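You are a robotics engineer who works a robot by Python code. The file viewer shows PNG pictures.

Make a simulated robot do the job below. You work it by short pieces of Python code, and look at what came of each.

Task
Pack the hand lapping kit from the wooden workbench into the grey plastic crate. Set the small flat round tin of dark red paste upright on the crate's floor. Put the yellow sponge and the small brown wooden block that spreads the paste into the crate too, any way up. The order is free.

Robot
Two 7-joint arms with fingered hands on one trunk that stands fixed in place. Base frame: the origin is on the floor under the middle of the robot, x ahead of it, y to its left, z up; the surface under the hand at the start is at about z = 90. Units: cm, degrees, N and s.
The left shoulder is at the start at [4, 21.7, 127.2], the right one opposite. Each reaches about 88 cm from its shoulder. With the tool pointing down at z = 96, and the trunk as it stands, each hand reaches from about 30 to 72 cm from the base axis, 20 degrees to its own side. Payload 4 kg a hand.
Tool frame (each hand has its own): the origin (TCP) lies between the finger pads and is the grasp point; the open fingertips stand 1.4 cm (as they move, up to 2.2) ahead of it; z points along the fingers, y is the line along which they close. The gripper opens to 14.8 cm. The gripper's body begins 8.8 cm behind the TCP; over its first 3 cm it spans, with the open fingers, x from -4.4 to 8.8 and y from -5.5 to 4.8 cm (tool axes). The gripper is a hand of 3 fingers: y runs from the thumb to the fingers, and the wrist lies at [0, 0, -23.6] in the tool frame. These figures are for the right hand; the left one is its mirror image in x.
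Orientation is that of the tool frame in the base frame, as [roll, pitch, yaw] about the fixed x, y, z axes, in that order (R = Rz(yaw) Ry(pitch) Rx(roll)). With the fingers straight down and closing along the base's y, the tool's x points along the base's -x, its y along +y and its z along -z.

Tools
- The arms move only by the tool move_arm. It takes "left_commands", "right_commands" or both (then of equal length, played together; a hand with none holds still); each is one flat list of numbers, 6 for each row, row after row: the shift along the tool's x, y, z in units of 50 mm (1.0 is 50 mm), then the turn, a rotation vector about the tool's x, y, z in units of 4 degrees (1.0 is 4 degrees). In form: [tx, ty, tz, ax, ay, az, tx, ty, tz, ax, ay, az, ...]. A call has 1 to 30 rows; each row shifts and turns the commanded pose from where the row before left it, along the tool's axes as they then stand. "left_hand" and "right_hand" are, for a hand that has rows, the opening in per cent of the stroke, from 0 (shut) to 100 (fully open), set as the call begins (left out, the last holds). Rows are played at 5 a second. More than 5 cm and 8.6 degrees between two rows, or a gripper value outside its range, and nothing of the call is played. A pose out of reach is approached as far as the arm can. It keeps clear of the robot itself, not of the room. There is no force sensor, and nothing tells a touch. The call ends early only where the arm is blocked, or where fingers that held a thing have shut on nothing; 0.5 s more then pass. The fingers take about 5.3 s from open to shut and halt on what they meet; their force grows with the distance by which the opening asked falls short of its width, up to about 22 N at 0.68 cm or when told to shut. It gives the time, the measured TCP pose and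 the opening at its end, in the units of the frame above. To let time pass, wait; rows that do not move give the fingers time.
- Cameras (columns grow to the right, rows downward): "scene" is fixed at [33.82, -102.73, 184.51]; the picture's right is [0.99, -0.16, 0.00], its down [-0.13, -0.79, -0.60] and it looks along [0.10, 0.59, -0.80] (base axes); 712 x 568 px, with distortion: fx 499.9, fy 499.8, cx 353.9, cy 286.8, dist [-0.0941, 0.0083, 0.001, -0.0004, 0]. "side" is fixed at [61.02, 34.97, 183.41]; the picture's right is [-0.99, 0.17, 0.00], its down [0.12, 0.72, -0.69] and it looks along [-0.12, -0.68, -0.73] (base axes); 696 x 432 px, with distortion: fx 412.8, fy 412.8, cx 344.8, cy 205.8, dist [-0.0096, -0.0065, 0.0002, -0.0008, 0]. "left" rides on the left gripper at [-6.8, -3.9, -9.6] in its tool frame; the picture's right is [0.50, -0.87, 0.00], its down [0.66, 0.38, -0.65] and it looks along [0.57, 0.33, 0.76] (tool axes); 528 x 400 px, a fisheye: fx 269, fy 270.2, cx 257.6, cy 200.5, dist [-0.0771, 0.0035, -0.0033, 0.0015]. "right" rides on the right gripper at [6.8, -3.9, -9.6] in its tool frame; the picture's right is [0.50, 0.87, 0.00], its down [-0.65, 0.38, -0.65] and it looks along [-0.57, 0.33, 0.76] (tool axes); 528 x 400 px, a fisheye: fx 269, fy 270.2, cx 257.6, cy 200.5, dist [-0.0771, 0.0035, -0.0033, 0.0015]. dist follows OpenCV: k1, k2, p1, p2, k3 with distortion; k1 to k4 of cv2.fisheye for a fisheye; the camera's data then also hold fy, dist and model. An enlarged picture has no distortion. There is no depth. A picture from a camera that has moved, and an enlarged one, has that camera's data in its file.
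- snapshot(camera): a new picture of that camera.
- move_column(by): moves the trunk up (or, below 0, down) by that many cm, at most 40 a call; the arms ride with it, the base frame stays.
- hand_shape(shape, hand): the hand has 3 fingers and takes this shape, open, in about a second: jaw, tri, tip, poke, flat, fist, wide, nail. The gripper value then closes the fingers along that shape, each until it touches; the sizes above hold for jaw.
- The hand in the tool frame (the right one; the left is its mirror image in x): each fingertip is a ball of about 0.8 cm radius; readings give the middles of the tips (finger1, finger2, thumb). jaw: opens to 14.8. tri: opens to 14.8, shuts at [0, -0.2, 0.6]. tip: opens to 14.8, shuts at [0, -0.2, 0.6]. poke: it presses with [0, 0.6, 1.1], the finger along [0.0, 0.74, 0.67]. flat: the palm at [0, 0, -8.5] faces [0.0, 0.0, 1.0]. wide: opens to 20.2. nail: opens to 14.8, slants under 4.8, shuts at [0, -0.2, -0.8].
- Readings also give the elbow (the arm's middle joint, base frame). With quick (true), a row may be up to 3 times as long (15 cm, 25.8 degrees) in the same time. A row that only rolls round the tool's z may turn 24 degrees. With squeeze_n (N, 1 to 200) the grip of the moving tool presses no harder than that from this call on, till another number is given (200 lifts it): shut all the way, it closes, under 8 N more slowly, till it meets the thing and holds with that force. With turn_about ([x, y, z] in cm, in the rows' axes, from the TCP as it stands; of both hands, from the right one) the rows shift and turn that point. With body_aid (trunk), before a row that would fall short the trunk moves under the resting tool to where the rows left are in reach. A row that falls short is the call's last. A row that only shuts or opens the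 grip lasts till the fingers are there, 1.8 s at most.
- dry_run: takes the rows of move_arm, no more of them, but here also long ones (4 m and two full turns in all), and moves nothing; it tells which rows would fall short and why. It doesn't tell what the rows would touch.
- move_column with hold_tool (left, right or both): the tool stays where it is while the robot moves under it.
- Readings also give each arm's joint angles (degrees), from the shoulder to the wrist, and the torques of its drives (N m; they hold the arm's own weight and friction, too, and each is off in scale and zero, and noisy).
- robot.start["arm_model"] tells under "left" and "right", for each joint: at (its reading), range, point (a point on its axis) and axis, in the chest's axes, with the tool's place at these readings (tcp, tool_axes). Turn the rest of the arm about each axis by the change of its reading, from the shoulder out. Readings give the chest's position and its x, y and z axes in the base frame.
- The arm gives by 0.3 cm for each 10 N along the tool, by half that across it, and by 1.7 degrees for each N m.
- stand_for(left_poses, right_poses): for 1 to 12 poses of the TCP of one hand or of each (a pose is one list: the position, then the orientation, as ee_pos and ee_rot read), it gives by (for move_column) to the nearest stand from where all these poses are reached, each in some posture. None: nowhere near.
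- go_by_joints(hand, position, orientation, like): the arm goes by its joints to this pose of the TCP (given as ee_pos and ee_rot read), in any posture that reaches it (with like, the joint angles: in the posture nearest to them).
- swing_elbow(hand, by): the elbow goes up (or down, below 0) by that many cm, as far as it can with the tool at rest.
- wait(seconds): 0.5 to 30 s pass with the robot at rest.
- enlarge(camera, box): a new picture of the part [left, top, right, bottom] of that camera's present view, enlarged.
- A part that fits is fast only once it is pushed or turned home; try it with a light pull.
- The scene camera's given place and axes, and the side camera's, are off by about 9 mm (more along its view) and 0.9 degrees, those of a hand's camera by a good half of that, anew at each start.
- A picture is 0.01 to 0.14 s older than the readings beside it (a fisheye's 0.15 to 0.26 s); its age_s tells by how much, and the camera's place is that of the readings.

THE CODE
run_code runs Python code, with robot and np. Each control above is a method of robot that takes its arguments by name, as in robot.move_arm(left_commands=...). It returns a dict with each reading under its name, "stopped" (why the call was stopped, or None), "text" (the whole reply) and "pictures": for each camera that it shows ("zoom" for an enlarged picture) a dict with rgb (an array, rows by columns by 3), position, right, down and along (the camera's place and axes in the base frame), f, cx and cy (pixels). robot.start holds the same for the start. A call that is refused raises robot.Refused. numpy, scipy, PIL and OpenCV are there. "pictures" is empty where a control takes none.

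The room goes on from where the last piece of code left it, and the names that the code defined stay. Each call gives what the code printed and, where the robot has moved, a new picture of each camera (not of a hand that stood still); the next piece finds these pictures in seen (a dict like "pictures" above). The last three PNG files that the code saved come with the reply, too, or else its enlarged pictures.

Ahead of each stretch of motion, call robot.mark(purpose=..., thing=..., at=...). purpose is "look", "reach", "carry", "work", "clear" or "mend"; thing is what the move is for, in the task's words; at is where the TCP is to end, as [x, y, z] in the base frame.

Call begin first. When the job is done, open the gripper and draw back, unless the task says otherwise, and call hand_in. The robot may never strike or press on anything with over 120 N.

Request:
begin()

```text
The code runs in /workdir/runs/start0.
time_s: 0.0
left_ee_pos: [37.78, -6.42, 129.51]
left_ee_rot: [-180.0, -0.3, -179.9]
left_grip_width: 14.78
left_shape: jaw
left_fingertips: [[-7.12, 4.13, 0.57], [7.05, 4.12, 0.59], [-0.02, -8.28, 0.57]]
left_joint angles: [120.3, 3.2, -79.0, 88.5, -104.8, 127.3, -43.7]
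left_joint torques: [17.17, 3.25, 4.58, -3.31, -0.02, -0.09, -0.05]
left_elbow: [35.25, 20.74, 146.29]
right_ee_pos: [31.54, -46.7, 130.15]
right_ee_rot: [179.9, -0.2, 179.9]
right_grip_width: 14.78
right_shape: jaw
right_fingertips: [[7.16, 4.04, 0.57], [-7.04, 4.03, 0.6], [0.0, -8.13, 0.66]]
right_joint angles: [116.4, -5.7, 66.9, 102.6, 6.6, 135.7, -68.2]
right_joint torques: [8.68, -2.5, -6.49, -3.55, 0.02, -0.06, 0.02]
right_elbow: [36.67, -20.81, 144.43]
trunk travel left (down, up): [-44.1, 6.4]
chest position: [0.58, -0.1, 127.12]
chest axes: [[1.0, 0.0, -0.0043], [0.0, 1.0, 0.0012], [0.0043, -0.0012, 1.0]]
at 0 s; pictures: scene, right, left, side
```

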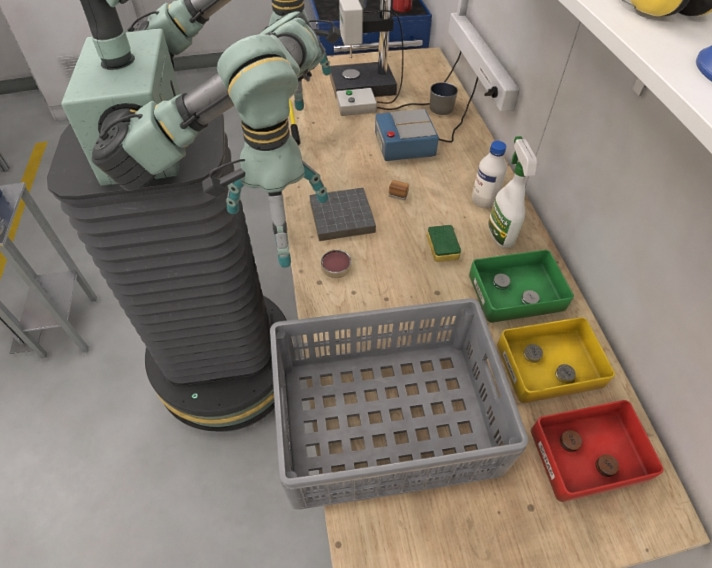

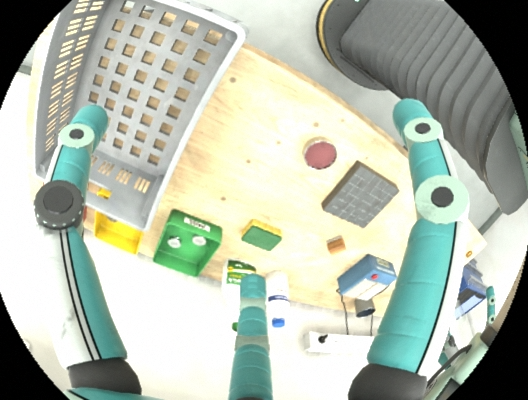

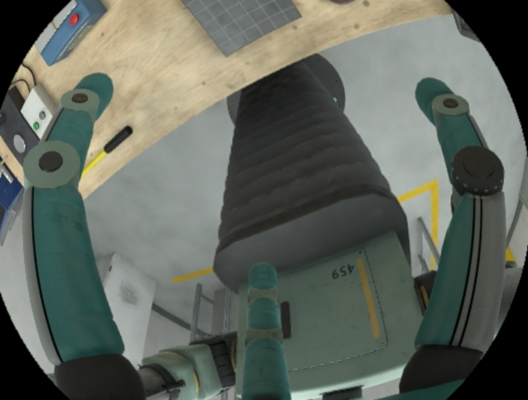

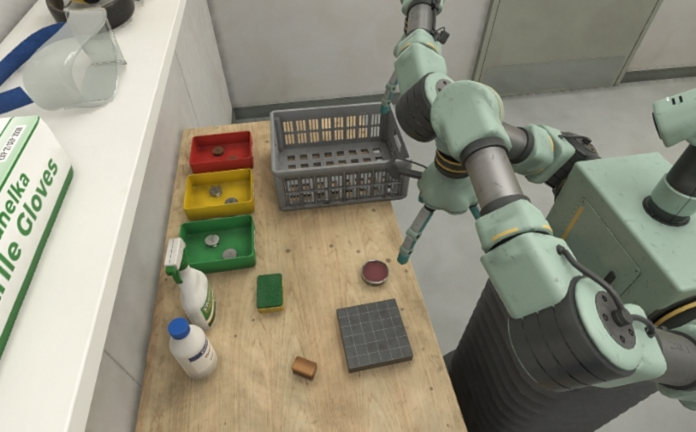

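```python
import json
print({k:(v if k!='pictures' else None) for k,v in robot.start.items()})
for k,v in robot.start['pictures'].items():
    print(k,{a:b for a,b in v.items() if a!='rgb'})
from PIL import Image
Z={}
def enl(cam,box,name):
    r=robot.enlarge(camera=cam,box=box)
    p=r['pictures']['zoom']; Z[name]=p
    Image.fromarray(np.array(p['rgb'],dtype=np.uint8)).save(name+'.png')
    print(name,p['rgb'].shape,{a:b for a,b in p.items() if a!='rgb'})
    return p
enl('scene',[300,160,480,295],'s1')
enl('side',[240,250,420,390],'d1')
enl('scene',[255,275,545,520],'s2')
```

```text
{'stopped': None, 'text': 'time_s: 0.0\nleft_ee_pos: [37.78, -6.42, 129.51]\nleft_ee_rot: [-180.0, -0.3, -179.9]\nleft_grip_width: 14.78\nleft_shape: jaw\nleft_fingertips: [[-7.12, 4.13, 0.57], [7.05, 4.12, 0.59], [-0.02, -8.28, 0.57]]\nleft_joint angles: [120.3, 3.2, -79.0, 88.5, -104.8, 127.3, -43.7]\nleft_joint torques: [17.17, 3.25, 4.58, -3.31, -0.02, -0.09, -0.05]\nleft_elbow: [35.25, 20.74, 146.29]\nright_ee_pos: [31.54, -46.7, 130.15]\nright_ee_rot: [179.9, -0.2, 179.9]\nright_grip_width: 14.78\nright_shape: jaw\nright_fingertips: [[7.16, 4.04, 0.57], [-7.04, 4.03, 0.6], [0.0, -8.13, 0.66]]\nright_joint angles: [116.4, -5.7, 66.9, 102.6, 6.6, 135.7, -68.2]\nright_joint torques: [8.68, -2.5, -6.49, -3.55, 0.02, -0.06, 0.02]\nright_elbow: [36.67, -20.81, 144.43]\ntrunk travel left (down, up): [-44.1, 6.4]\nchest position: [0.58, -0.1, 127.12]\nchest axes: [[1.0, 0.0, -0.0043], [0.0, 1.0, 0.0012], [0.0043, -0.0012, 1.0]]', 'time_s': 0.0, 'left_ee_pos': [37.78, -6.42, 129.51], 'left_ee_rot': [-180.0, -0.3, -179.9], 'left_grip_width': 14.78, 'left_shape': 'jaw', 'left_fingertips': [[-7.12, 4.13, 0.57], [7.05, 4.12, 0.59], [-0.02, -8.28, 0.57]], 'left_joint angles': [120.3, 3.2, -79.0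, 88.5, -104.8, 127.3, -43.7], 'left_joint torques': [17.17, 3.25, 4.58, -3.31, -0.02, -0.09, -0.05], 'left_elbow': [35.25, 20.74, 146.29], 'right_ee_pos': [31.54, -46.7, 130.15], 'right_ee_rot': [179.9, -0.2, 179.9], 'right_grip_width': 14.78, 'right_shape': 'jaw', 'right_fingertips': [[7.16, 4.04, 0.57], [-7.04, 4.03, 0.6], [0.0, -8.13, 0.66]], 'right_joint angles': [116.4, -5.7, 66.9, 102.6, 6.6, 135.7, -68.2], 'right_joint torques': [8.68, -2.5, -6.49, -3.55, 0.02, -0.06, 0.02], 'right_elbow': [36.67, -20.81, 144.43], 'trunk travel left (down, up)': [-44.1, 6.4], 'chest position': [0.58, -0.1, 127.12], 'chest axes': [[1.0, 0.0, -0.0043], [0.0, 1.0, 0.0012], [0.0043, -0.0012, 1.0]], 'pictures': None, 'arm_model': {'left': {'at': [120.29, 3.22, -78.99, 88.47, -104.75, 127.3, -43.69], 'range': [[-66.0, 170.0], [-23.0, 147.0], [-147.0, 147.0], [2.0, 144.0], [-164.0, 164.0], [-164.0, 164.0], [-172.0, 172.0]], 'point': [[3.45, 14.79, 0.08], [3.45, 21.81, 0.07], [12.87, 22.43, 5.63], [34.71, 20.94, 19.18], [37.06, 12.49, 22.53], [36.56, -5.98, 26.44], [36.59, -6.0, 20.94]], 'axis': [[0.0, -1.0, 0.0012], [-0.5081, 0.001, 0.8613], [-0.8599, -0.0568, -0.5072], [0.508, -0.1916, -0.8398], [0.0266, 0.978, -0.2071], [0.6222, 0.6008, 0.5019], [-0.0057, 0.0031, 1.0]], 'slides': [False, False, False, False, False, False, False], 'tcp': [36.7, -6.05, 2.87], 'tool_axes': [[-1.0, -0.0018, -0.0057], [-0.0018, 1.0, -0.0031], [0.0057, -0.0031, -1.0]]}, 'right': {'at': [116.4, -5.67, 66.86, 102.63, 6.61, 135.75, -68.2], 'range': [[-66.0, 170.0], [-23.0, 147.0], [-147.0, 147.0], [2.0, 144.0], [-164.0, 164.0], [-164.0, 164.0], [-172.0, 172.0]], 'point': [[3.45, -14.49, 0.12], [3.45, -21.5, 0.12], [13.2, -20.42, 5.01], [35.65, -20.63, 17.6], [35.64, -29.06, 21.71], [30.22, -46.33, 27.11], [30.26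, -46.34, 21.61]], 'axis': [[0.0, -1.0, 0.0012], [0.4484, -0.0011, -0.8938], [0.8894, 0.0993, 0.4461], [0.447, -0.3921, -0.804], [-0.2873, -0.9141, 0.2861], [0.3253, -0.8048, -0.4965], [0.0077, -0.0014, -1.0]], 'slides': [False, False, False, False, False, False, False], 'tcp': [30.4, -46.36, 3.55], 'tool_axes': [[-1.0, 0.0002, -0.0077], [0.0002, 1.0, -0.0014], [0.0077, -0.0014, -1.0]]}}}
scene {'position': array([  33.82, -102.73,  184.51]), 'right': array([ 0.987 , -0.1605,  0.    ]), 'down': array([-0.1284, -0.7896, -0.6   ]), 'along': array([ 0.0963,  0.5922, -0.8   ]), 'f': 499.9, 'cx': 353.9, 'cy': 286.8, 'fy': 499.8, 'dist': array([-0.0941,  0.0083,  0.001 , -0.0004,  0.    ]), 'model': 'radial', 'age_s': 0.077}
right {'position': array([ 24.59, -50.74, 139.79]), 'right': array([-0.5005,  0.8657,  0.0011]), 'down': array([0.6549, 0.3778, 0.6546]), 'along': array([ 0.5663,  0.3283, -0.7561]), 'f': 269.0, 'cx': 257.6, 'cy': 200.5, 'fy': 270.2, 'dist': array([-0.0771,  0.0035, -0.0033,  0.0015]), 'model': 'fisheye', 'age_s': 0.22}
left {'position': array([ 44.67, -10.28, 139.16]), 'right': array([-0.4977, -0.8674,  0.002 ]), 'down': array([-0.655 ,  0.3773,  0.6548]), 'along': array([-0.5687,  0.3245, -0.7558]), 'f': 269.0, 'cx': 257.6, 'cy': 200.5, 'fy': 270.2, 'dist': array([-0.0771,  0.0035, -0.0033,  0.0015]), 'model': 'fisheye', 'age_s': 0.219}
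side {'position': array([ 61.02,  34.97, 183.41]), 'right': array([-0.9857,  0.1687,  0.    ]), 'down': array([ 0.1224,  0.7151, -0.6883]), 'along': array([-0.1161, -0.6784, -0.7255]), 'f': 412.8, 'cx': 344.8, 'cy': 205.8, 'fy': 412.8, 'dist': array([-0.0096, -0.0065,  0.0002, -0.0008,  0.    ]), 'model': 'radial', 'age_s': 0.101}
s1 (571, 712, 3) {'position': array([  33.82, -102.73,  184.51]), 'right': array([ 0.987 , -0.1605,  0.    ]), 'down': array([-0.1284, -0.7896, -0.6   ]), 'along': array([ 0.0963,  0.5922, -0.8   ]), 'f': 1954.6, 'cx': 212.1, 'cy': 520.5, 'age_s': 0.077}
d1 (434, 696, 3) {'position': array([ 61.02,  34.97, 183.41]), 'right': array([-0.9857,  0.1687,  0.    ]), 'down': array([ 0.1224,  0.7151, -0.6883]), 'along': array([-0.1161, -0.6784, -0.7255]), 'f': 1276.2, 'cx': 393.5, 'cy': -136.8, 'age_s': 0.101}
s2 (571, 712, 3) {'position': array([  33.82, -102.73,  184.51]), 'right': array([ 0.987 , -0.1605,  0.    ]), 'down': array([-0.1284, -0.7896, -0.6   ]), 'along': array([ 0.0963,  0.5922, -0.8   ]), 'f': 1125.7, 'cx': 246.9, 'cy': 27.1, 'age_s': 0.077}
at 0 s; pictures: s1.png, d1.png, s2.png
```

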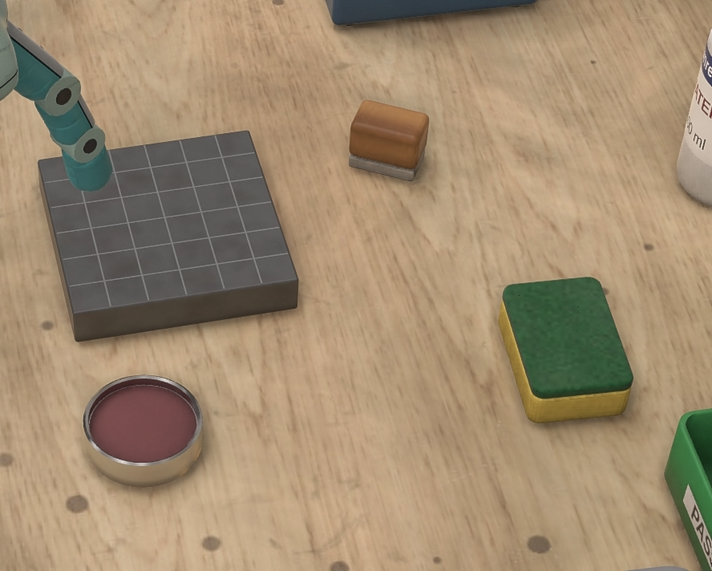

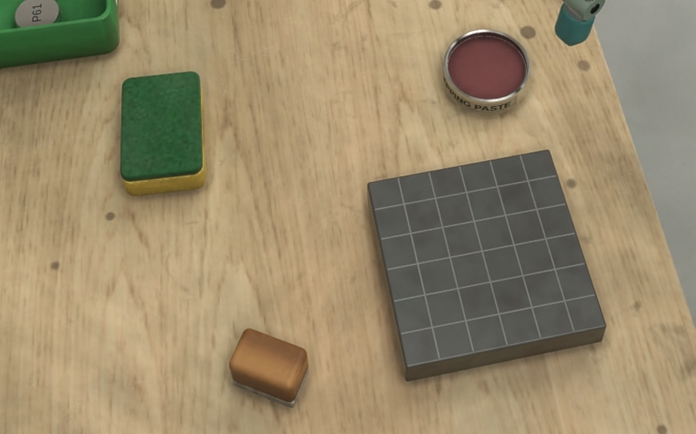

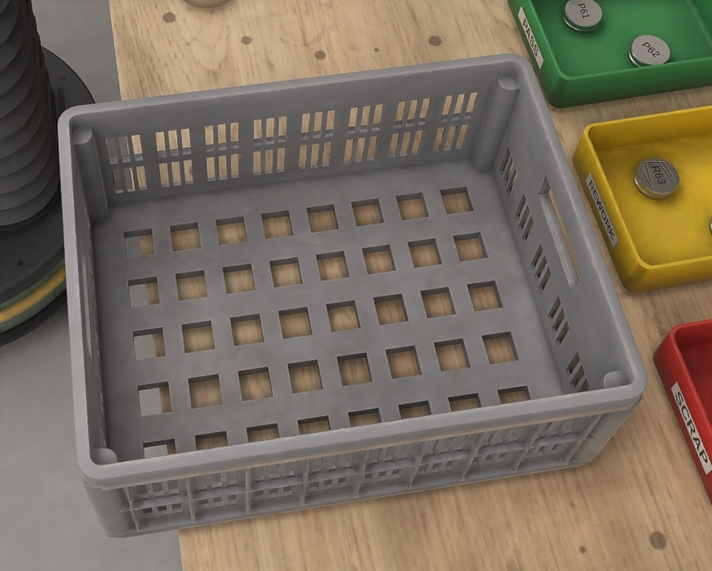

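```python
enl('scene',[305,235,365,290],'s_tin')
enl('side',[345,250,405,295],'d_tin')
enl('side',[255,90,425,220],'d_cr')
```

```text
s_tin (571, 712, 3) {'position': array([  33.82, -102.73,  184.51]), 'right': array([ 0.987 , -0.1605,  0.    ]), 'down': array([-0.1284, -0.7896, -0.6   ]), 'along': array([ 0.0963,  0.5922, -0.8   ]), 'f': 5181.0, 'cx': 552.2, 'cy': 537.7, 'age_s': 0.077}
d_tin (434, 696, 3) {'position': array([ 61.02,  34.97, 183.41]), 'right': array([-0.9857,  0.1687,  0.    ]), 'down': array([ 0.1224,  0.7151, -0.6883]), 'along': array([-0.1161, -0.6784, -0.7255]), 'f': 3976.6, 'cx': 56.9, 'cy': -426.1, 'age_s': 0.101}
d_cr (434, 696, 3) {'position': array([ 61.02,  34.97, 183.41]), 'right': array([-0.9857,  0.1687,  0.    ]), 'down': array([ 0.1224,  0.7151, -0.6883]), 'along': array([-0.1161, -0.6784, -0.7255]), 'f': 1376.1, 'cx': 363.8, 'cy': 386.7, 'age_s': 0.101}
at 0 s; pictures: s_tin.png, d_tin.png, d_cr.png
```

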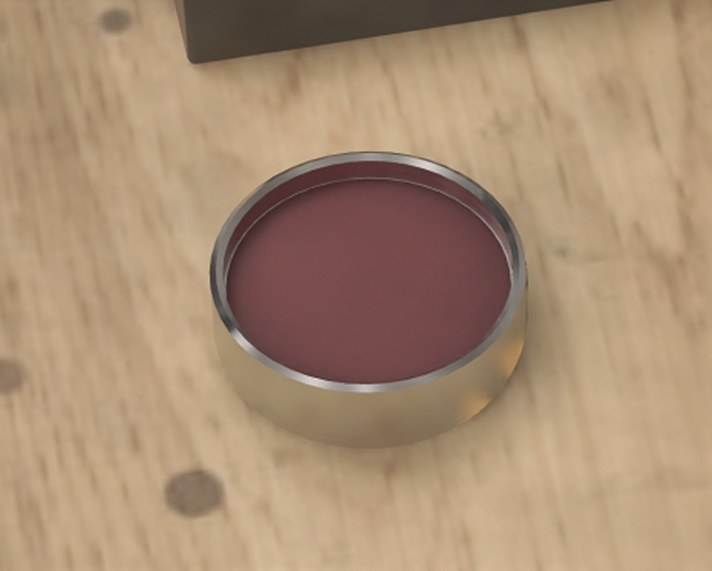

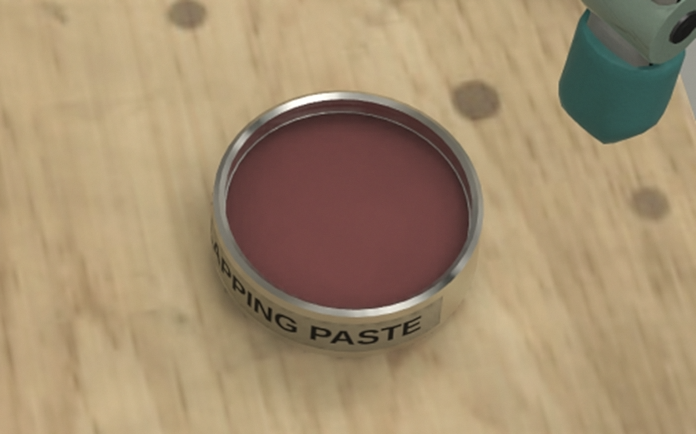

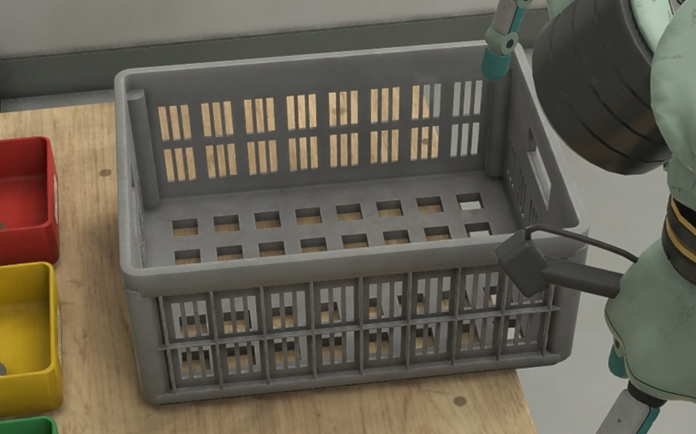

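```python
enl('scene',[370,165,430,215],'s_bl')
enl('side',[275,345,335,390],'d_bl')
enl('right',[225,120,415,275],'r0')
```

```text
s_bl (571, 712, 3) {'position': array([  33.82, -102.73,  184.51]), 'right': array([ 0.987 , -0.1605,  0.    ]), 'down': array([-0.1284, -0.7896, -0.6   ]), 'along': array([ 0.0963,  0.5922, -0.8   ]), 'f': 5605.2, 'cx': -164.8, 'cy': 1378.4, 'age_s': 0.077}
d_bl (434, 696, 3) {'position': array([ 61.02,  34.97, 183.41]), 'right': array([-0.9857,  0.1687,  0.    ]), 'down': array([ 0.1224,  0.7151, -0.6883]), 'along': array([-0.1161, -0.6784, -0.7255]), 'f': 3961.5, 'cx': 729.9, 'cy': -1337.3, 'age_s': 0.101}
r0 (528, 528, 3) {'position': array([ 24.59, -50.74, 139.79]), 'right': array([-0.5005,  0.8657,  0.0011]), 'down': array([0.6549, 0.3778, 0.6546]), 'along': array([ 0.5663,  0.3283, -0.7561]), 'f': 622.5, 'cx': 78.8, 'cy': 273.1, 'age_s': 0.22}
at 0 s; pictures: s_bl.png, d_bl.png, r0.png
```

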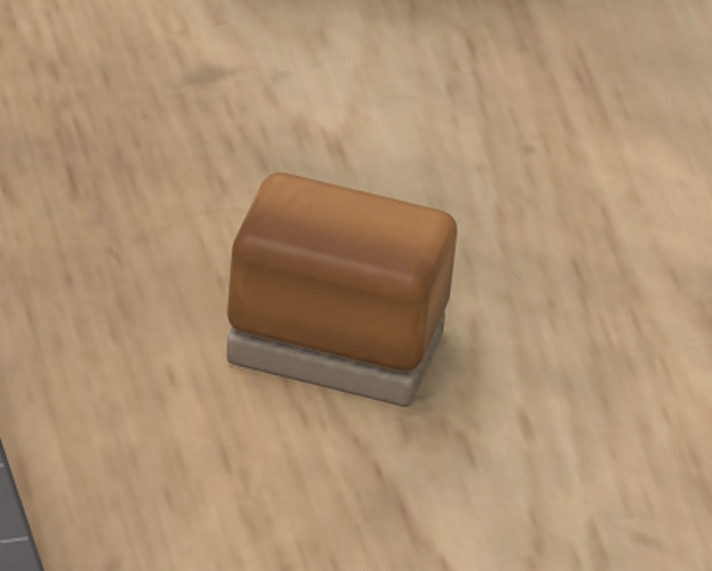

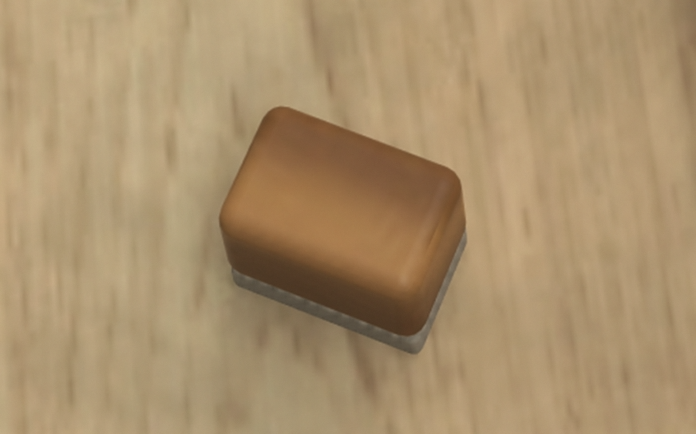

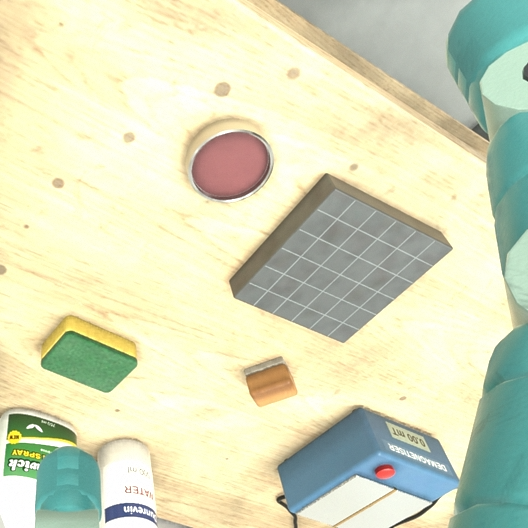

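```python
from scipy.spatial.transform import Rotation as Rot
from scipy.optimize import least_squares
import cv2
def camR(p): return np.array([p['right'],p['down'],p['along']]).T
def rayc(p,uv):
    uv=np.array(uv,float)
    if 'model' in p and p.get('dist') is not None:
        K=np.array([[p['f'],0,p['cx']],[0,p['fy'],p['cy']],[0,0,1]])
        if p['model']=='fisheye':
            x=cv2.fisheye.undistortPoints(uv.reshape(1,1,2),K,np.array(p['dist'],float)).ravel()
        else:
            x=cv2.undistortPoints(uv.reshape(1,1,2),K,np.array(p['dist'],float)).ravel()
    else:
        x=[(uv[0]-p['cx'])/p['f'],(uv[1]-p['cy'])/p['f']]
    d=np.array([x[0],x[1],1.]); return d/np.linalg.norm(d)
def ray(p,uv): return np.array(p['position'],float),camR(p)@rayc(p,uv)
def tri(rs):
    A=np.zeros((3,3));b=np.zeros(3)
    for o,d in rs:
        M=np.eye(3)-np.outer(d,d);A+=M;b+=M@o
    x=np.linalg.solve(A,b)
    return x,[round(float(np.linalg.norm(np.cross(x-o,d))),2) for o,d in rs]
def onz(r,z):
    o,d=r;return o+d*(z-o[2])/d[2]
F={'A':dict(s1=(77.5,503.5),d1=(528,32),r0=(222,89)),
'B':dict(s1=(211,543.5),d1=(435.5,4.5),r0=(129,137)),
'D':dict(s1=(539,544.5),d1=(218,3)),
'E':dict(s1=(47,325),d1=(572,183),r0=(354,167)),
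'F':dict(s1=(5,459),d1=(584,65),r0=(293,73)),
'G':dict(s1=(648,246.5),d1=(55,265),r0=(117,410)),
'p1':dict(s1=(73,314),d1=(549,150),r0=(335,188)),
'p2':dict(s1=(298,279),d1=(368,183),r0=(236,296)),
'p3':dict(s1=(249,130),d1=(406,367),r0=(343,342)),
'p4':dict(s1=(38,161),d1=(606,326),r0=(453,248)),
'tin':dict(s_tin=(368,272),d_tin=(348,204),r0=(231,165.5)),
}
for k,v in F.items():
    x,e=tri([ray(Z[c],uv) for c,uv in v.items()]);print(k,x.round(2),e)
enl('left',[20,0,380,180],'l0')
enl('right',[20,0,260,240],'r1')
```

```text
A [ 37.69 -29.6   90.1 ] [0.63, 0.11, 0.64]
B [ 45.26 -33.94  90.2 ] [0.66, 0.12, 0.66]
D [ 64.56 -37.67  89.94] [0.3, 0.3]
E [ 37.59 -14.45  90.  ] [0.77, 0.2, 0.73]
F [ 33.68 -25.39  90.04] [0.63, 0.1, 0.64]
G [ 78.71 -14.07  90.38] [0.96, 0.47, 0.7]
p1 [ 39.28 -16.25  92.65] [0.77, 0.23, 0.71]
p2 [ 54.02 -15.61  92.8 ] [0.78, 0.39, 0.7]
p3 [53.52 -0.88 92.65] [0.89, 0.46, 0.72]
p4 [38.67 -1.46 92.52] [0.87, 0.36, 0.79]
tin [ 42.38 -25.38  92.13] [0.66, 0.2, 0.63]
l0 (528, 528, 3) {'position': array([ 44.67, -10.28, 139.16]), 'right': array([-0.4977, -0.8674,  0.002 ]), 'down': array([-0.655 ,  0.3773,  0.6548]), 'along': array([-0.5687,  0.3245, -0.7558]), 'f': 185.4, 'cx': 397.4, 'cy': 397.4, 'age_s': 0.219}
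r1 (528, 528, 3) {'position': array([ 24.59, -50.74, 139.79]), 'right': array([-0.5005,  0.8657,  0.0011]), 'down': array([0.6549, 0.3778, 0.6546]), 'along': array([ 0.5663,  0.3283, -0.7561]), 'f': 221.9, 'cx': 475.7, 'cy': 475.7, 'age_s': 0.22}
at 0 s; pictures: l0.png, r1.png
```

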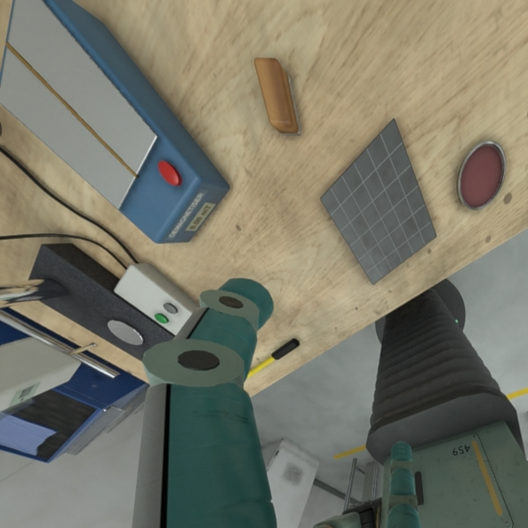

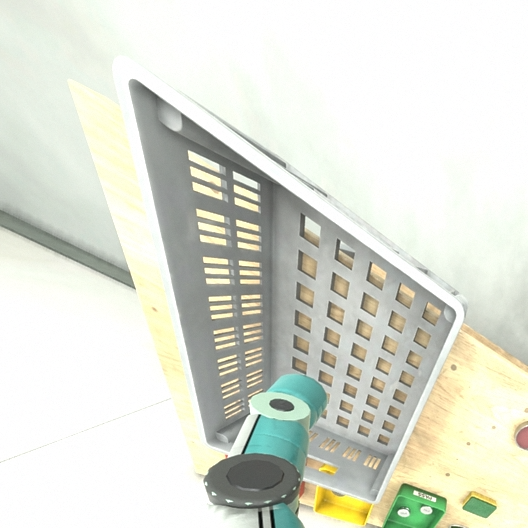

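```python
enl('left',[170,0,380,70],'l1')
enl('scene',[210,140,350,280],'s_f')
enl('side',[360,190,480,290],'d_f')
```

```text
l1 (528, 528, 3) {'position': array([ 44.67, -10.28, 139.16]), 'right': array([-0.4977, -0.8674,  0.002 ]), 'down': array([-0.655 ,  0.3773,  0.6548]), 'along': array([-0.5687,  0.3245, -0.7558]), 'f': 451.9, 'cx': 210.0, 'cy': 644.3, 'age_s': 0.219}
s_f (571, 712, 3) {'position': array([  33.82, -102.73,  184.51]), 'right': array([ 0.987 , -0.1605,  0.    ]), 'down': array([-0.1284, -0.7896, -0.6   ]), 'along': array([ 0.0963,  0.5922, -0.8   ]), 'f': 2002.1, 'cx': 656.7, 'cy': 598.1, 'age_s': 0.077}
d_f (434, 696, 3) {'position': array([ 61.02,  34.97, 183.41]), 'right': array([-0.9857,  0.1687,  0.    ]), 'down': array([ 0.1224,  0.7151, -0.6883]), 'along': array([-0.1161, -0.6784, -0.7255]), 'f': 1789.3, 'cx': 21.4, 'cy': 68.6, 'age_s': 0.101}
at 0 s; pictures: l1.png, s_f.png, d_f.png
```

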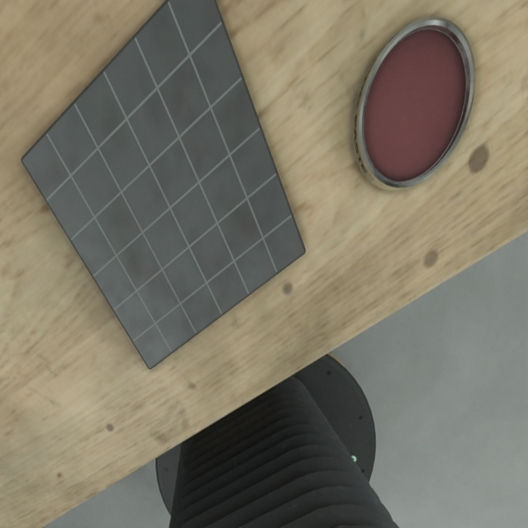

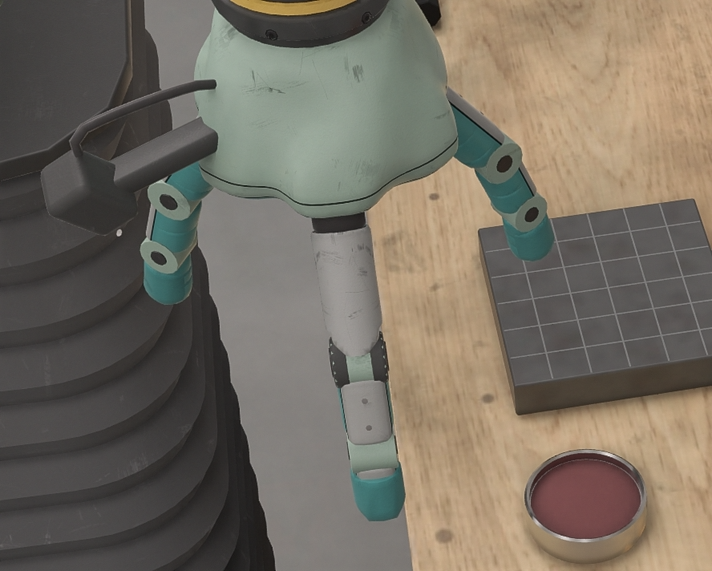

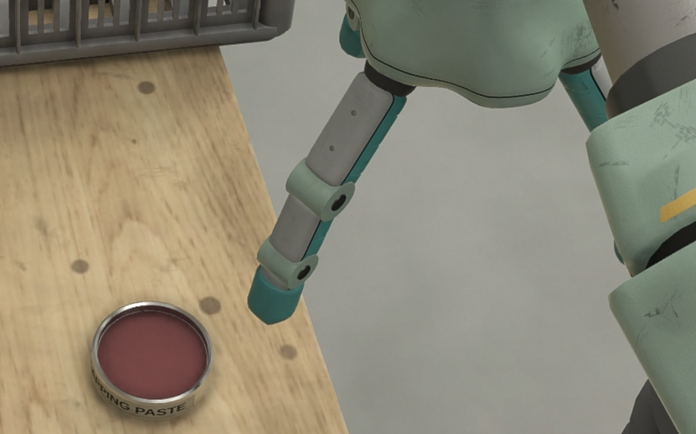

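```python
F['A']['l1']=(479,159);F['F']['l1']=(431,259);F['E']['l1']=(287.5,289)
F['p1']['l1']=(305,252);F['p4']['l1']=(150,369);F['p3']['l1']=(22,160);F['p2']['l0']=(394,119)
F['K']=dict(d_f=(147,88),d_cr=(459.5,401))
del F['K']
# crate rim outer corners (approx.)
camof=lambda n:{'s':'scene','d':'side','r':'right','l':'left'}[n[0]]
cams=['scene','side','right','left']
S=robot.start
def T(r,h): return np.array(r[h+'_ee_pos'],float),Rot.from_euler('xyz',r[h+'_ee_rot'],degrees=True).as_matrix()
pr,Rr=T(S,'right');pl,Rl=T(S,'left')
known=[('s_f',(168,287),pr+Rr@S['right_fingertips'][0]),('s_f',(532,245),pr+Rr@S['right_fingertips'][1]),('s_f',(379,500),pr+Rr@S['right_fingertips'][2]),
       ('d_f',(272,304),pl+Rl@S['left_fingertips'][0])]
def corr(p,c):
    R=camR(p); return np.array(p['position'])+R@c[:3], R@Rot.from_rotvec(np.radians(c[3:])).as_matrix()
def BA(F,known,table):
    keys=list(F)
    x0=np.concatenate([np.zeros(24)]+[tri([ray(Z[c],uv) for c,uv in F[k].items()])[0] for k in keys]+[[90.]])
    def res(x):
        C={c:x[6*i:6*i+6] for i,c in enumerate(cams)};r=[]
        for c in cams:
            s=1 if c in('scene','side') else .55
            r+=list(C[c][:3]/(np.array([.5,.5,.8])*s))+list(C[c][3:]/(.55*s))
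        def ob(n,uv,X,sg):
            o,R=corr(Z[n],C[camof(n)]);v=R.T@(X-o);d=rayc(Z[n],uv)
            return list(np.cross(v,d)/sg)
        for i,k in enumerate(keys):
            X=x[24+3*i:27+3*i]
            for n,uv in F[k].items(): r+=ob(n,uv,X,.08)
            if k in table: r.append((X[2]-x[-1])/.03)
        for n,uv,X in known: r+=ob(n,uv,X,.25)
        r.append((x[-1]-90)/.6)
        return np.array(r)
    s=least_squares(res,x0);x=s.x
    C={c:x[6*i:6*i+6] for i,c in enumerate(cams)}
    print('cost',s.cost,'table',x[-1])
    for c in cams:print(c,C[c].round(2))
    for i,k in enumerate(keys):print(k,x[24+3*i:27+3*i].round(2))
    return C,x[-1]
C,zt=BA(F,known,'ABDEFG')
def cray(n,uv):
    o,R=corr(Z[n],C[camof(n)]);return o,R@rayc(Z[n],uv)
def ctri(**v):
    x,e=tri([cray(n,uv) for n,uv in v.items()]);return x.round(2),e
def cproj(n,X):
    p=Z[n];o,R=corr(p,C[camof(n)]);v=(np.atleast_2d(X)-o)@R
    return np.c_[p['f']*v[:,0]/v[:,2]+p['cx'],p['f']*v[:,1]/v[:,2]+p['cy']]
print('sponge')
print(ctri(s1=(502,285),d1=(203,174),r0=(137,362)))
print(ctri(s1=(598,276),d1=(120,181),r0=(108,393)))
print(ctri(s1=(635,388),d1=(122,77),r0=(40,364)))
print(ctri(s1=(532,399),d1=(200,70),r0=(70,330)))
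print('block top',ctri(s_bl=(345,222),d_bl=(342,195)))
for uv in[(227,361),(410,406),(444,335)]:print(onz(cray('s_bl',uv),zt).round(2))
for uv in[(233,283),(417,354),(467,245)]:print(onz(cray('d_bl',uv),zt).round(2))
print('crate')
print(ctri(s2=(60,108),d_cr=(592,232)))
print(ctri(s2=(527,53),d_cr=(122,277)))
print(ctri(s2=(648,398),d_cr=(114,71)))
print(ctri(s2=(78,480),d_cr=(520,40)))
```

```text
cost 16.28181298625562 table 90.48140163501186
scene [-0.5  -0.32 -0.42  0.34  0.54  0.43]
side [ 0.44  0.02  0.13 -0.08 -0.32 -0.1 ]
right [-0.04  0.06  0.16  0.17 -0.25  0.32]
left [ 0.01  0.51  0.93 -0.62  0.14 -0.15]
A [ 38.07 -29.31  90.48]
B [ 45.61 -33.67  90.48]
D [ 65.04 -37.11  90.48]
E [ 38.06 -14.18  90.48]
F [ 34.09 -25.09  90.48]
G [ 79.24 -13.94  90.48]
p1 [ 39.74 -15.97  93.05]
p2 [ 54.47 -15.4   93.1 ]
p3 [54.02 -0.68 93.02]
p4 [39.2  -1.22 93.  ]
tin [ 42.78 -25.1   92.48]
sponge
(array([ 67.45, -18.48,  93.24]), [0.12, 0.25, 0.31])
(array([ 73.78, -18.72,  93.36]), [0.01, 0.07, 0.07])
(array([ 73.28, -28.28,  93.39]), [0.12, 0.15, 0.21])
(array([ 66.8 , -27.98,  93.33]), [0.15, 0.12, 0.19])
block top (array([63.55, -2.46, 94.32]), [0.03, 0.03])
[60.85 -2.69 90.48]
[64.91 -5.   90.48]
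[66.33 -2.68 90.48]
[66.36 -2.43 90.48]
[62.31 -0.11 90.48]
[60.88 -2.41 90.48]
crate
(array([ 27.11, -50.32, 107.56]), [0.06, 0.06])
(array([ 66.66, -51.43, 107.44]), [0.06, 0.06])
(array([ 65.79, -81.21, 107.5 ]), [0.26, 0.26])
(array([ 26.1, -79.9, 107.6]), [0.09, 0.09])
at 0 s; pictures: none, as the robot has not moved
```

```python
# crate floor holes
print(ctri(s2=(469.5,247),r1=(383,423)),ctri(s2=(456,200.5),r1=(384,440)))
for uv in [(138,243),(456,200.5),(143,292),(469.5,247),(148,344),(484.5,296),(153,398),(500,348)]:
    print(uv,onz(cray('s2',uv),zt+.5).round(2))
for uv in [(279,310),(308,306),(312,335),(283,339)]: print(onz(cray('s2',uv),zt+.5).round(2))
for uv in [(74,122),(516,65),(631,388),(92,464)]: print('inner rim',onz(cray('s2',uv),107.5).round(2))
from scipy.spatial.transform import Slerp
R0=np.diag([-1.,1,-1])
def ori(yaw=0,tilt=0,az=0):
    # fingers lean by tilt toward azimuth az
    ax=np.array([np.sin(np.radians(az)),-np.cos(np.radians(az)),0])
    return Rot.from_rotvec(ax*np.radians(tilt)).as_matrix()@Rot.from_euler('z',yaw,degrees=True).as_matrix()@R0
def torows(p,R,poses):
    out=[]
    for q,Q in poses:
        out+=list(R.T@(np.array(q)-p)/5)+list(np.degrees(Rot.from_matrix(R.T@Q).as_rotvec())/4)
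        p,R=np.array(q,float),Q
    return [float(v) for v in out]
print(ori(0,10,0)[:,2])
for name,ps in dict(
 tin=[((42.8,-25.1,100),ori()),((42.8,-25.1,92.5),ori()),((42.8,-27,114),ori()),((42,-69,114),ori()),((42,-69,93),ori())],
 sp6=[((70.3,-24.2,104),ori(-3,6,0)),((70.3,-24.2,93),ori(-3,6,0))],
 sp8=[((70.3,-24.2,104),ori(-3,8,0)),((70.3,-24.2,93),ori(-3,8,0))],
 sp10=[((70.3,-24.2,104),ori(-3,10,0)),((70.3,-24.2,93),ori(-3,10,0))],
 sp13=[((70.3,-24.2,104),ori(-3,13,0)),((70.3,-24.2,93),ori(-3,13,0))],
 ).items():
    r=robot.dry_run(right_commands=torows(pr,Rr,ps));print(name,r['text'])
```

```text
(array([ 62.97, -58.18,  84.21]), [0.76, 0.76]) (array([ 61.64, -56.09,  91.61]), [0.1, 0.1])
(138, 243) [ 31.8  -55.1   90.98]
(456, 200.5) [ 61.74 -55.84  90.98]
(143, 292) [ 31.69 -59.93  90.98]
(469.5, 247) [ 61.6  -60.67  90.98]
(148, 344) [ 31.56 -64.77  90.98]
(484.5, 296) [ 61.54 -65.49  90.98]
(153, 398) [ 31.41 -69.5   90.98]
(500, 348) [ 61.44 -70.31  90.98]
[ 43.3  -63.66  90.98]
[ 45.89 -63.73  90.98]
[ 45.69 -66.4   90.98]
[ 43.14 -66.32  90.98]
inner rim [ 28.18 -51.84 107.5 ]
inner rim [ 65.38 -52.51 107.5 ]
inner rim [ 64.61 -80.32 107.5 ]
inner rim [ 27.19 -79.02 107.5 ]
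[ 0.17364818  0.         -0.98480775]
tin right hand would fall short: row 1, 2, 3 (row 1: the arm would meet the other arm; short by 9.6 cm and 0.0 degrees; another posture of the arm reaches the last pose; with body_aid the robot looks for a place from which the rows are in reach)
right fingertips at the last pose, as now bent (base frame): [[34.9, -64.8, 92.6], [49.1, -64.8, 92.7], [42.0, -77.1, 92.7]]
sp6 right hand would fall short: row 1, 2 (row 1: the arm would meet the other arm; short by 4.1 cm and 1.0 degrees; another posture of the arm reaches the last pose; with body_aid the robot looks for a place from which the rows are in reach)
right fingertips at the last pose, as now bent (base frame): [[63.5, -19.6, 91.9], [77.6, -20.3, 93.5], [69.9, -32.2, 92.7]]
sp8 right hand would fall short: row 1, 2 (row 1: the arm would meet the other arm; short by 6.9 cm and 1.0 degrees; another posture of the arm reaches the last pose; with body_aid the robot looks for a place from which the rows are in reach)
right fingertips at the last pose, as now bent (base frame): [[63.5, -19.6, 91.7], [77.5, -20.3, 93.7], [69.9, -32.2, 92.6]]
sp10 right hand would fall short: row 1, 2 (row 1: the arm would meet the other arm; short by 6.3 cm and 1.0 degrees; another posture of the arm reaches the last pose; with body_aid the robot looks for a place from which the rows are in reach)
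right fingertips at the last pose, as now bent (base frame): [[63.6, -19.6, 91.5], [77.5, -20.3, 94.0], [69.9, -32.2, 92.6]]
sp13 right hand would fall short: row 1, 2 (row 1: the arm would meet the other arm; short by 6.9 cm and 2.0 degrees; another posture of the arm reaches the last pose; with body_aid the robot looks for a place from which the rows are in reach)
right fingertips at the last pose, as now bent (base frame): [[63.7, -19.6, 91.1], [77.5, -20.3, 94.4], [70.0, -32.2, 92.6]]
at 0 s; pictures: scene, side
```

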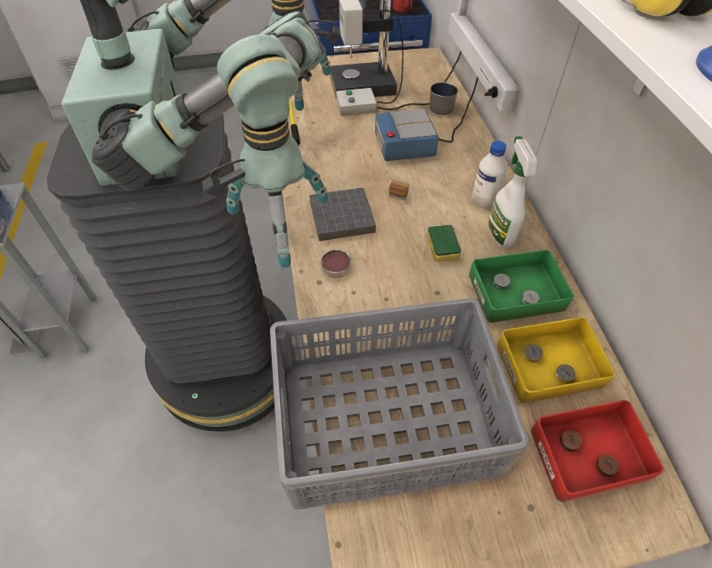

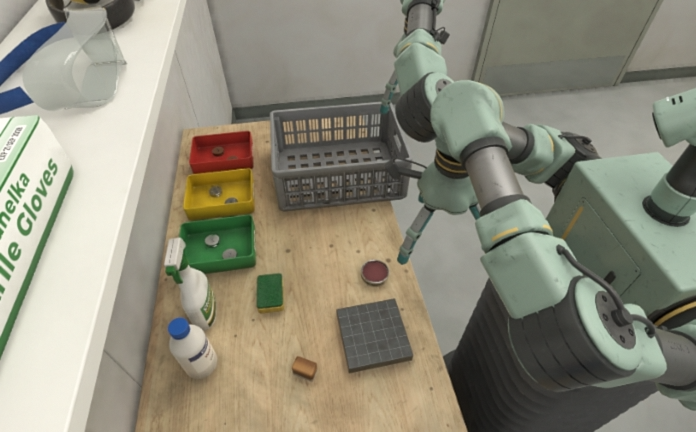

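```python
def dry2(ps,Lp=(37,20,129.5)):
    lp=[(Lp,Rl)]*len(ps)
    r=robot.dry_run(right_commands=torows(pr,Rr,ps),left_commands=torows(pl,Rl,lp));return r['text']
tinp=[((38,-35,120),ori()),((42.8,-25.1,104),ori()),((42.8,-25.1,92.5),ori()),((42.8,-27,114),ori()),((42,-69,114),ori()),((42,-69,93),ori()),((42,-69,114),ori())]
print(dry2(tinp))
for t in (0,2,4,6,8):
    print(t,dry2(tinp+[((55,-40,114),ori(-3,t,0)),((70.3,-24.2,100),ori(-3,t,0)),((70.3,-24.2,93),ori(-3,t,0))]).split('\n')[:2])
    print(robot.stand_for(right_poses=[[70.3,-24.2,93]+list(Rot.from_matrix(ori(-3,t,0)).as_euler('xyz',degrees=True))])['text'])
for y in (0,60):
    print(y,dry2(tinp+[((55,-40,114),ori(y/2)),((64,-2.8,102),ori(y)),((64,-2.8,93),ori(y))]).split('\n')[:2])
```

```text
right hand would fall short: row 2, 3, 4 (row 2: the arm would meet the robot's body; short by 9.3 cm and 0.0 degrees; another posture of the arm reaches the last pose; with body_aid the robot looks for a place from which the rows are in reach)
left fingertips at the last pose, as now bent (base frame): [[44.0, 24.3, 129.0], [29.8, 24.3, 129.0], [36.9, 12.0, 129.0]]
right fingertips at the last pose, as now bent (base frame): [[34.8, -64.8, 113.6], [49.0, -64.7, 113.7], [41.9, -77.1, 113.7]]
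0 ["right hand would fall short: row 2, 3, 4, 9, 10 (row 2: the arm would meet the robot's body; short by 9.3 cm and 0.0 degrees; no clear posture reaches the last pose from here; it does with the tool turned by [20.0, -22.0, 0.0] degrees about the base axes; with body_aid the robot looks for a place from which the rows are in reach)", 'left fingertips at the last pose, as now bent (base frame): [[44.0, 24.3, 129.0], [29.8, 24.3, 129.0], [36.9, 12.0, 129.0]]']
by: None
2 ["right hand would fall short: row 2, 3, 4, 9, 10 (row 2: the arm would meet the robot's body; short by 9.3 cm and 0.0 degrees; no clear posture reaches the last pose from here; it does with the tool turned by [20.0, -22.0, 1.0] degrees about the base axes; with body_aid the robot looks for a place from which the rows are in reach)", 'left fingertips at the last pose, as now bent (base frame): [[44.0, 24.3, 129.0], [29.8, 24.3, 129.0], [36.9, 12.0, 129.0]]']
by: None
4 ["right hand would fall short: row 2, 3, 4, 10 (row 2: the arm would meet the robot's body; short by 9.3 cm and 0.0 degrees; the last pose is in reach with the trunk moved by -5.0 cm; with body_aid the robot looks for a place from which the rows are in reach)", 'left fingertips at the last pose, as now bent (base frame): [[44.0, 24.3, 129.0], [29.8, 24.3, 129.0], [36.9, 12.0, 129.0]]']
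by: None
6 ["right hand would fall short: row 2, 3, 4 (row 2: the arm would meet the robot's body; short by 9.3 cm and 0.0 degrees; another posture of the arm reaches the last pose; with body_aid the robot looks for a place from which the rows are in reach)", 'left fingertips at the last pose, as now bent (base frame): [[44.0, 24.3, 129.0], [29.8, 24.3, 129.0], [36.9, 12.0, 129.0]]']
by: None
8 ["right hand would fall short: row 2, 3, 4 (row 2: the arm would meet the robot's body; short by 9.3 cm and 0.0 degrees; another posture of the arm reaches the last pose; with body_aid the robot looks for a place from which the rows are in reach)", 'left fingertips at the last pose, as now bent (base frame): [[44.0, 24.3, 129.0], [29.8, 24.3, 129.0], [36.9, 12.0, 129.0]]']
by: None
0 ["right hand would fall short: row 2, 3, 4, 9, 10 (row 2: the arm would meet the robot's body; short by 9.3 cm and 0.0 degrees; another posture of the arm reaches the last pose; with body_aid the robot looks for a place from which the rows are in reach)", 'left fingertips at the last pose, as now bent (base frame): [[44.0, 24.3, 129.0], [29.8, 24.3, 129.0], [36.9, 12.0, 129.0]]']
60 ["right hand would fall short: row 2, 3, 4, 9, 10 (row 2: the arm would meet the robot's body; short by 9.3 cm and 0.0 degrees; another posture of the arm reaches the last pose; with body_aid the robot looks for a place from which the rows are in reach)", 'left fingertips at the last pose, as now bent (base frame): [[44.0, 24.3, 129.0], [29.8, 24.3, 129.0], [36.9, 12.0, 129.0]]']
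at 0 s; pictures: scene, side
```

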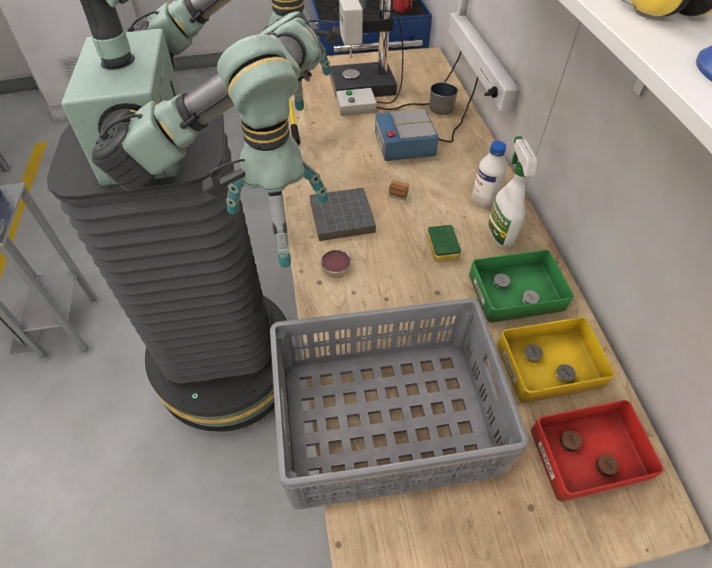

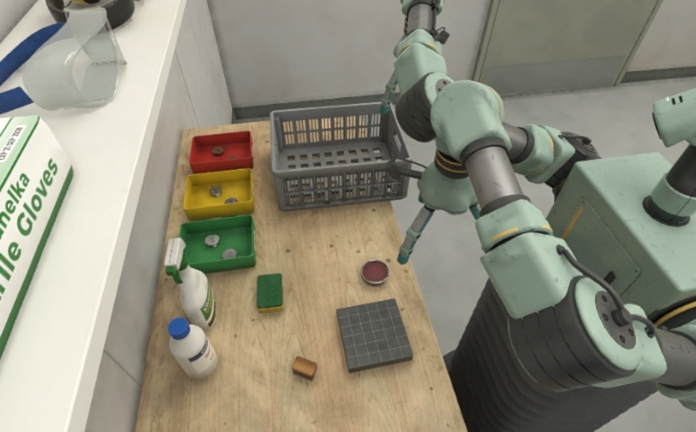

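```python
AM=S['arm_model']
def fk(q,h='right',r=S,pts=False):
    m=AM[h];R=np.eye(3);t=np.zeros(3);P=[]
    for i in range(7):
        a=np.array(m['axis'][i]);a=a/np.linalg.norm(a);p=np.array(m['point'][i])
        P.append(R@p+t)
        Ri=Rot.from_rotvec(a*np.radians(q[i]-m['at'][i])).as_matrix()
        t=t+R@(p-Ri@p);R=R@Ri
    Cc=np.array(r['chest axes']).T;c=np.array(r['chest position'])
    pos=c+Cc@(R@np.array(m['tcp'])+t);Ro=Cc@R@np.array(m['tool_axes']).T
    return (pos,Ro,[c+Cc@p for p in P]) if pts else (pos,Ro)
q0=np.array(S['right_joint angles'])
a,b,P=fk(q0,pts=True);print(a,b.round(3),np.round(P,1))
def swivel(P):
    s,e,w=P[1],P[3],P[5];u=(w-s)/np.linalg.norm(w-s)
    up=np.array([0,0,1.])-u*u[2];up/=np.linalg.norm(up);out=np.cross(u,up)
    return np.degrees(np.arctan2((e-s)@out,(e-s)@up))
print('swivel',swivel(P))
rng=np.array(AM['right']['range'])
def ik(p,R,sw,qi,r=S):
    def res(q):
        a,b,P=fk(q,r=r,pts=True)
        return np.r_[a-p,np.degrees(Rot.from_matrix(b.T@R).as_rotvec())*.5,(swivel(P)-sw)*.05]
    s=least_squares(res,np.clip(qi,rng[:,0]+.1,rng[:,1]-.1),bounds=(rng[:,0],rng[:,1]))
    return s.x,np.abs(s.fun[:6]).max()
rs=np.random.RandomState(0)
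for sw in (0,30,60,90):
    sols=[]
    for k in range(14):
        q,e=ik(np.array([42.8,-25.1,104]),ori(),sw,q0 if k==0 else rs.uniform(rng[:,0],rng[:,1]))
        if e<.02 and abs(swivel(fk(q,pts=True)[2])-sw)<1 and not any(np.abs(q-s).max()<2 for s in sols):sols.append(q)
    for q in sols:print(sw,q.round(0),fk(q,pts=True)[2][3].round(0))
```

```text
[ 31.00251935 -46.45552065 130.47910918] [[-1.    -0.001  0.002]
 [-0.001  1.    -0.   ]
 [-0.002 -0.    -1.   ]] [[  4.  -14.6 127.2]
 [  4.  -21.6 127.2]
 [ 13.8 -20.5 132. ]
 [ 36.3 -20.7 144.5]
 [ 36.3 -29.2 148.6]
 [ 31.  -46.5 154. ]
 [ 31.  -46.5 148.5]]
swivel -89.18346023665663
60 [ 122.   44. -134.  118.  -99.   73.  132.] [ 29. -46. 140.]
60 [ 122.   44. -134.  118.  122.  -73.   -8.] [ 29. -46. 140.]
60 [-58. 136.  46. 118. 122. -73.  -8.] [ 29. -46. 140.]
90 [  91.   53.  -90.  118. -125.  110.  120.] [ 28. -49. 127.]
90 [  91.   53.  -90.  118.  126. -110.   10.] [ 28. -49. 127.]
at 0 s; pictures: none, as the robot has not moved
```

```python
for qt in ([91,53,-90,118,-125,110,120],[91,53,-90,118,126,-110,10]):
    for s in np.linspace(0,1,7):
        a,b,P=fk(q0+(np.array(qt)-q0)*s,pts=True);print(a.round(0),b[:,2].round(2),P[3].round(0))
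    print()
for t in (5,6,8):
    o=ori(-3,t,0)
    seq=[((48,-38,120),ori(-1,t/2,0)),((70.3,-24.2,100),o),((70.3,-24.2,93),o),((69,-25,103),o),((60,-40,114),o),((53,-62,114),o),((53,-62,94),o),((53,-62,114),o),
     ((55,-30,112),ori()),((64,-2.8,102),ori()),((64,-2.8,93),ori()),((62,-6,104),ori()),((50,-40,114),ori()),((43,-60,114),ori()),((43,-60,94),ori()),((43,-60,114),ori()),((43,-35,114),ori()),((42.8,-25.1,102),ori()),((42.8,-25.1,92.5),ori())]
    try:
        print(t,dry2(seq[:12]).split('\n')[0])
        print(t,dry2(seq[:8]+seq[16:]).split('\n')[0])
    except robot.Refused as e:print(e)
```

```text
[ 31. -46. 130.] [ 0. -0. -1.] [ 36. -21. 145.]
[ 14. -45. 139.] [-0.42 -0.05 -0.91] [ 37. -26. 143.]
[  7. -32. 146.] [-0.64  0.2  -0.74] [ 37. -31. 141.]
[ 13. -16. 147.] [-0.55  0.5  -0.67] [ 36. -36. 138.]
[ 27.  -8. 138.] [-0.27  0.59 -0.76] [ 35. -40. 135.]
[ 40. -12. 122.] [-0.04  0.38 -0.92] [ 32. -45. 131.]
[ 43. -25. 104.] [ 0.01 -0.   -1.  ] [ 28. -49. 128.]

[ 31. -46. 130.] [ 0. -0. -1.] [ 36. -21. 145.]
[ 14. -58. 144.] [-0.4  -0.59 -0.7 ] [ 37. -26. 143.]
[  3. -50. 167.] [-0.79 -0.59  0.14] [ 37. -31. 141.]
[ 12. -24. 182.] [-0.57  0.16  0.8 ] [ 36. -36. 138.]
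[ 37.  -2. 167.] [0.16 0.87 0.47] [ 35. -40. 135.]
[ 52.  -4. 131.] [ 0.47  0.72 -0.51] [ 32. -45. 131.]
[ 43. -25. 104.] [ 0.01 -0.   -1.  ] [ 28. -49. 128.]

5 right hand would fall short: row 3, 10, 11, 12 (row 3: the arm is stretched; short by 2.4 cm and 0.0 degrees; another posture of the arm reaches the last pose; with body_aid the robot looks for a place from which the rows are in reach)
5 right hand would fall short: row 3, 10, 11 (row 3: the arm is stretched; short by 2.4 cm and 0.0 degrees; another posture of the arm reaches the last pose; with body_aid the robot looks for a place from which the rows are in reach)
6 right hand would fall short: row 10, 11, 12 (row 10: joint 2, 6 at its end (1 is at the shoulder); short by 27.6 cm and 0.0 degrees; another posture of the arm reaches the last pose; with body_aid the robot looks for a place from which the rows are in reach)
6 right hand would fall short: row 10, 11 (row 10: the arm would meet the robot's body; short by 6.4 cm and 0.0 degrees; another posture of the arm reaches the last pose; with body_aid the robot looks for a place from which the rows are in reach)
8 right hand would fall short: row 10, 11, 12 (row 10: joint 2, 6 at its end (1 is at the shoulder); short by 27.7 cm and 0.0 degrees; another posture of the arm reaches the last pose; with body_aid the robot looks for a place from which the rows are in reach)
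8 right hand would fall short: row 10, 11 (row 10: the arm would meet the robot's body; short by 6.8 cm and 0.0 degrees; another posture of the arm reaches the last pose; with body_aid the robot looks for a place from which the rows are in reach)
at 0 s; pictures: scene, side
```

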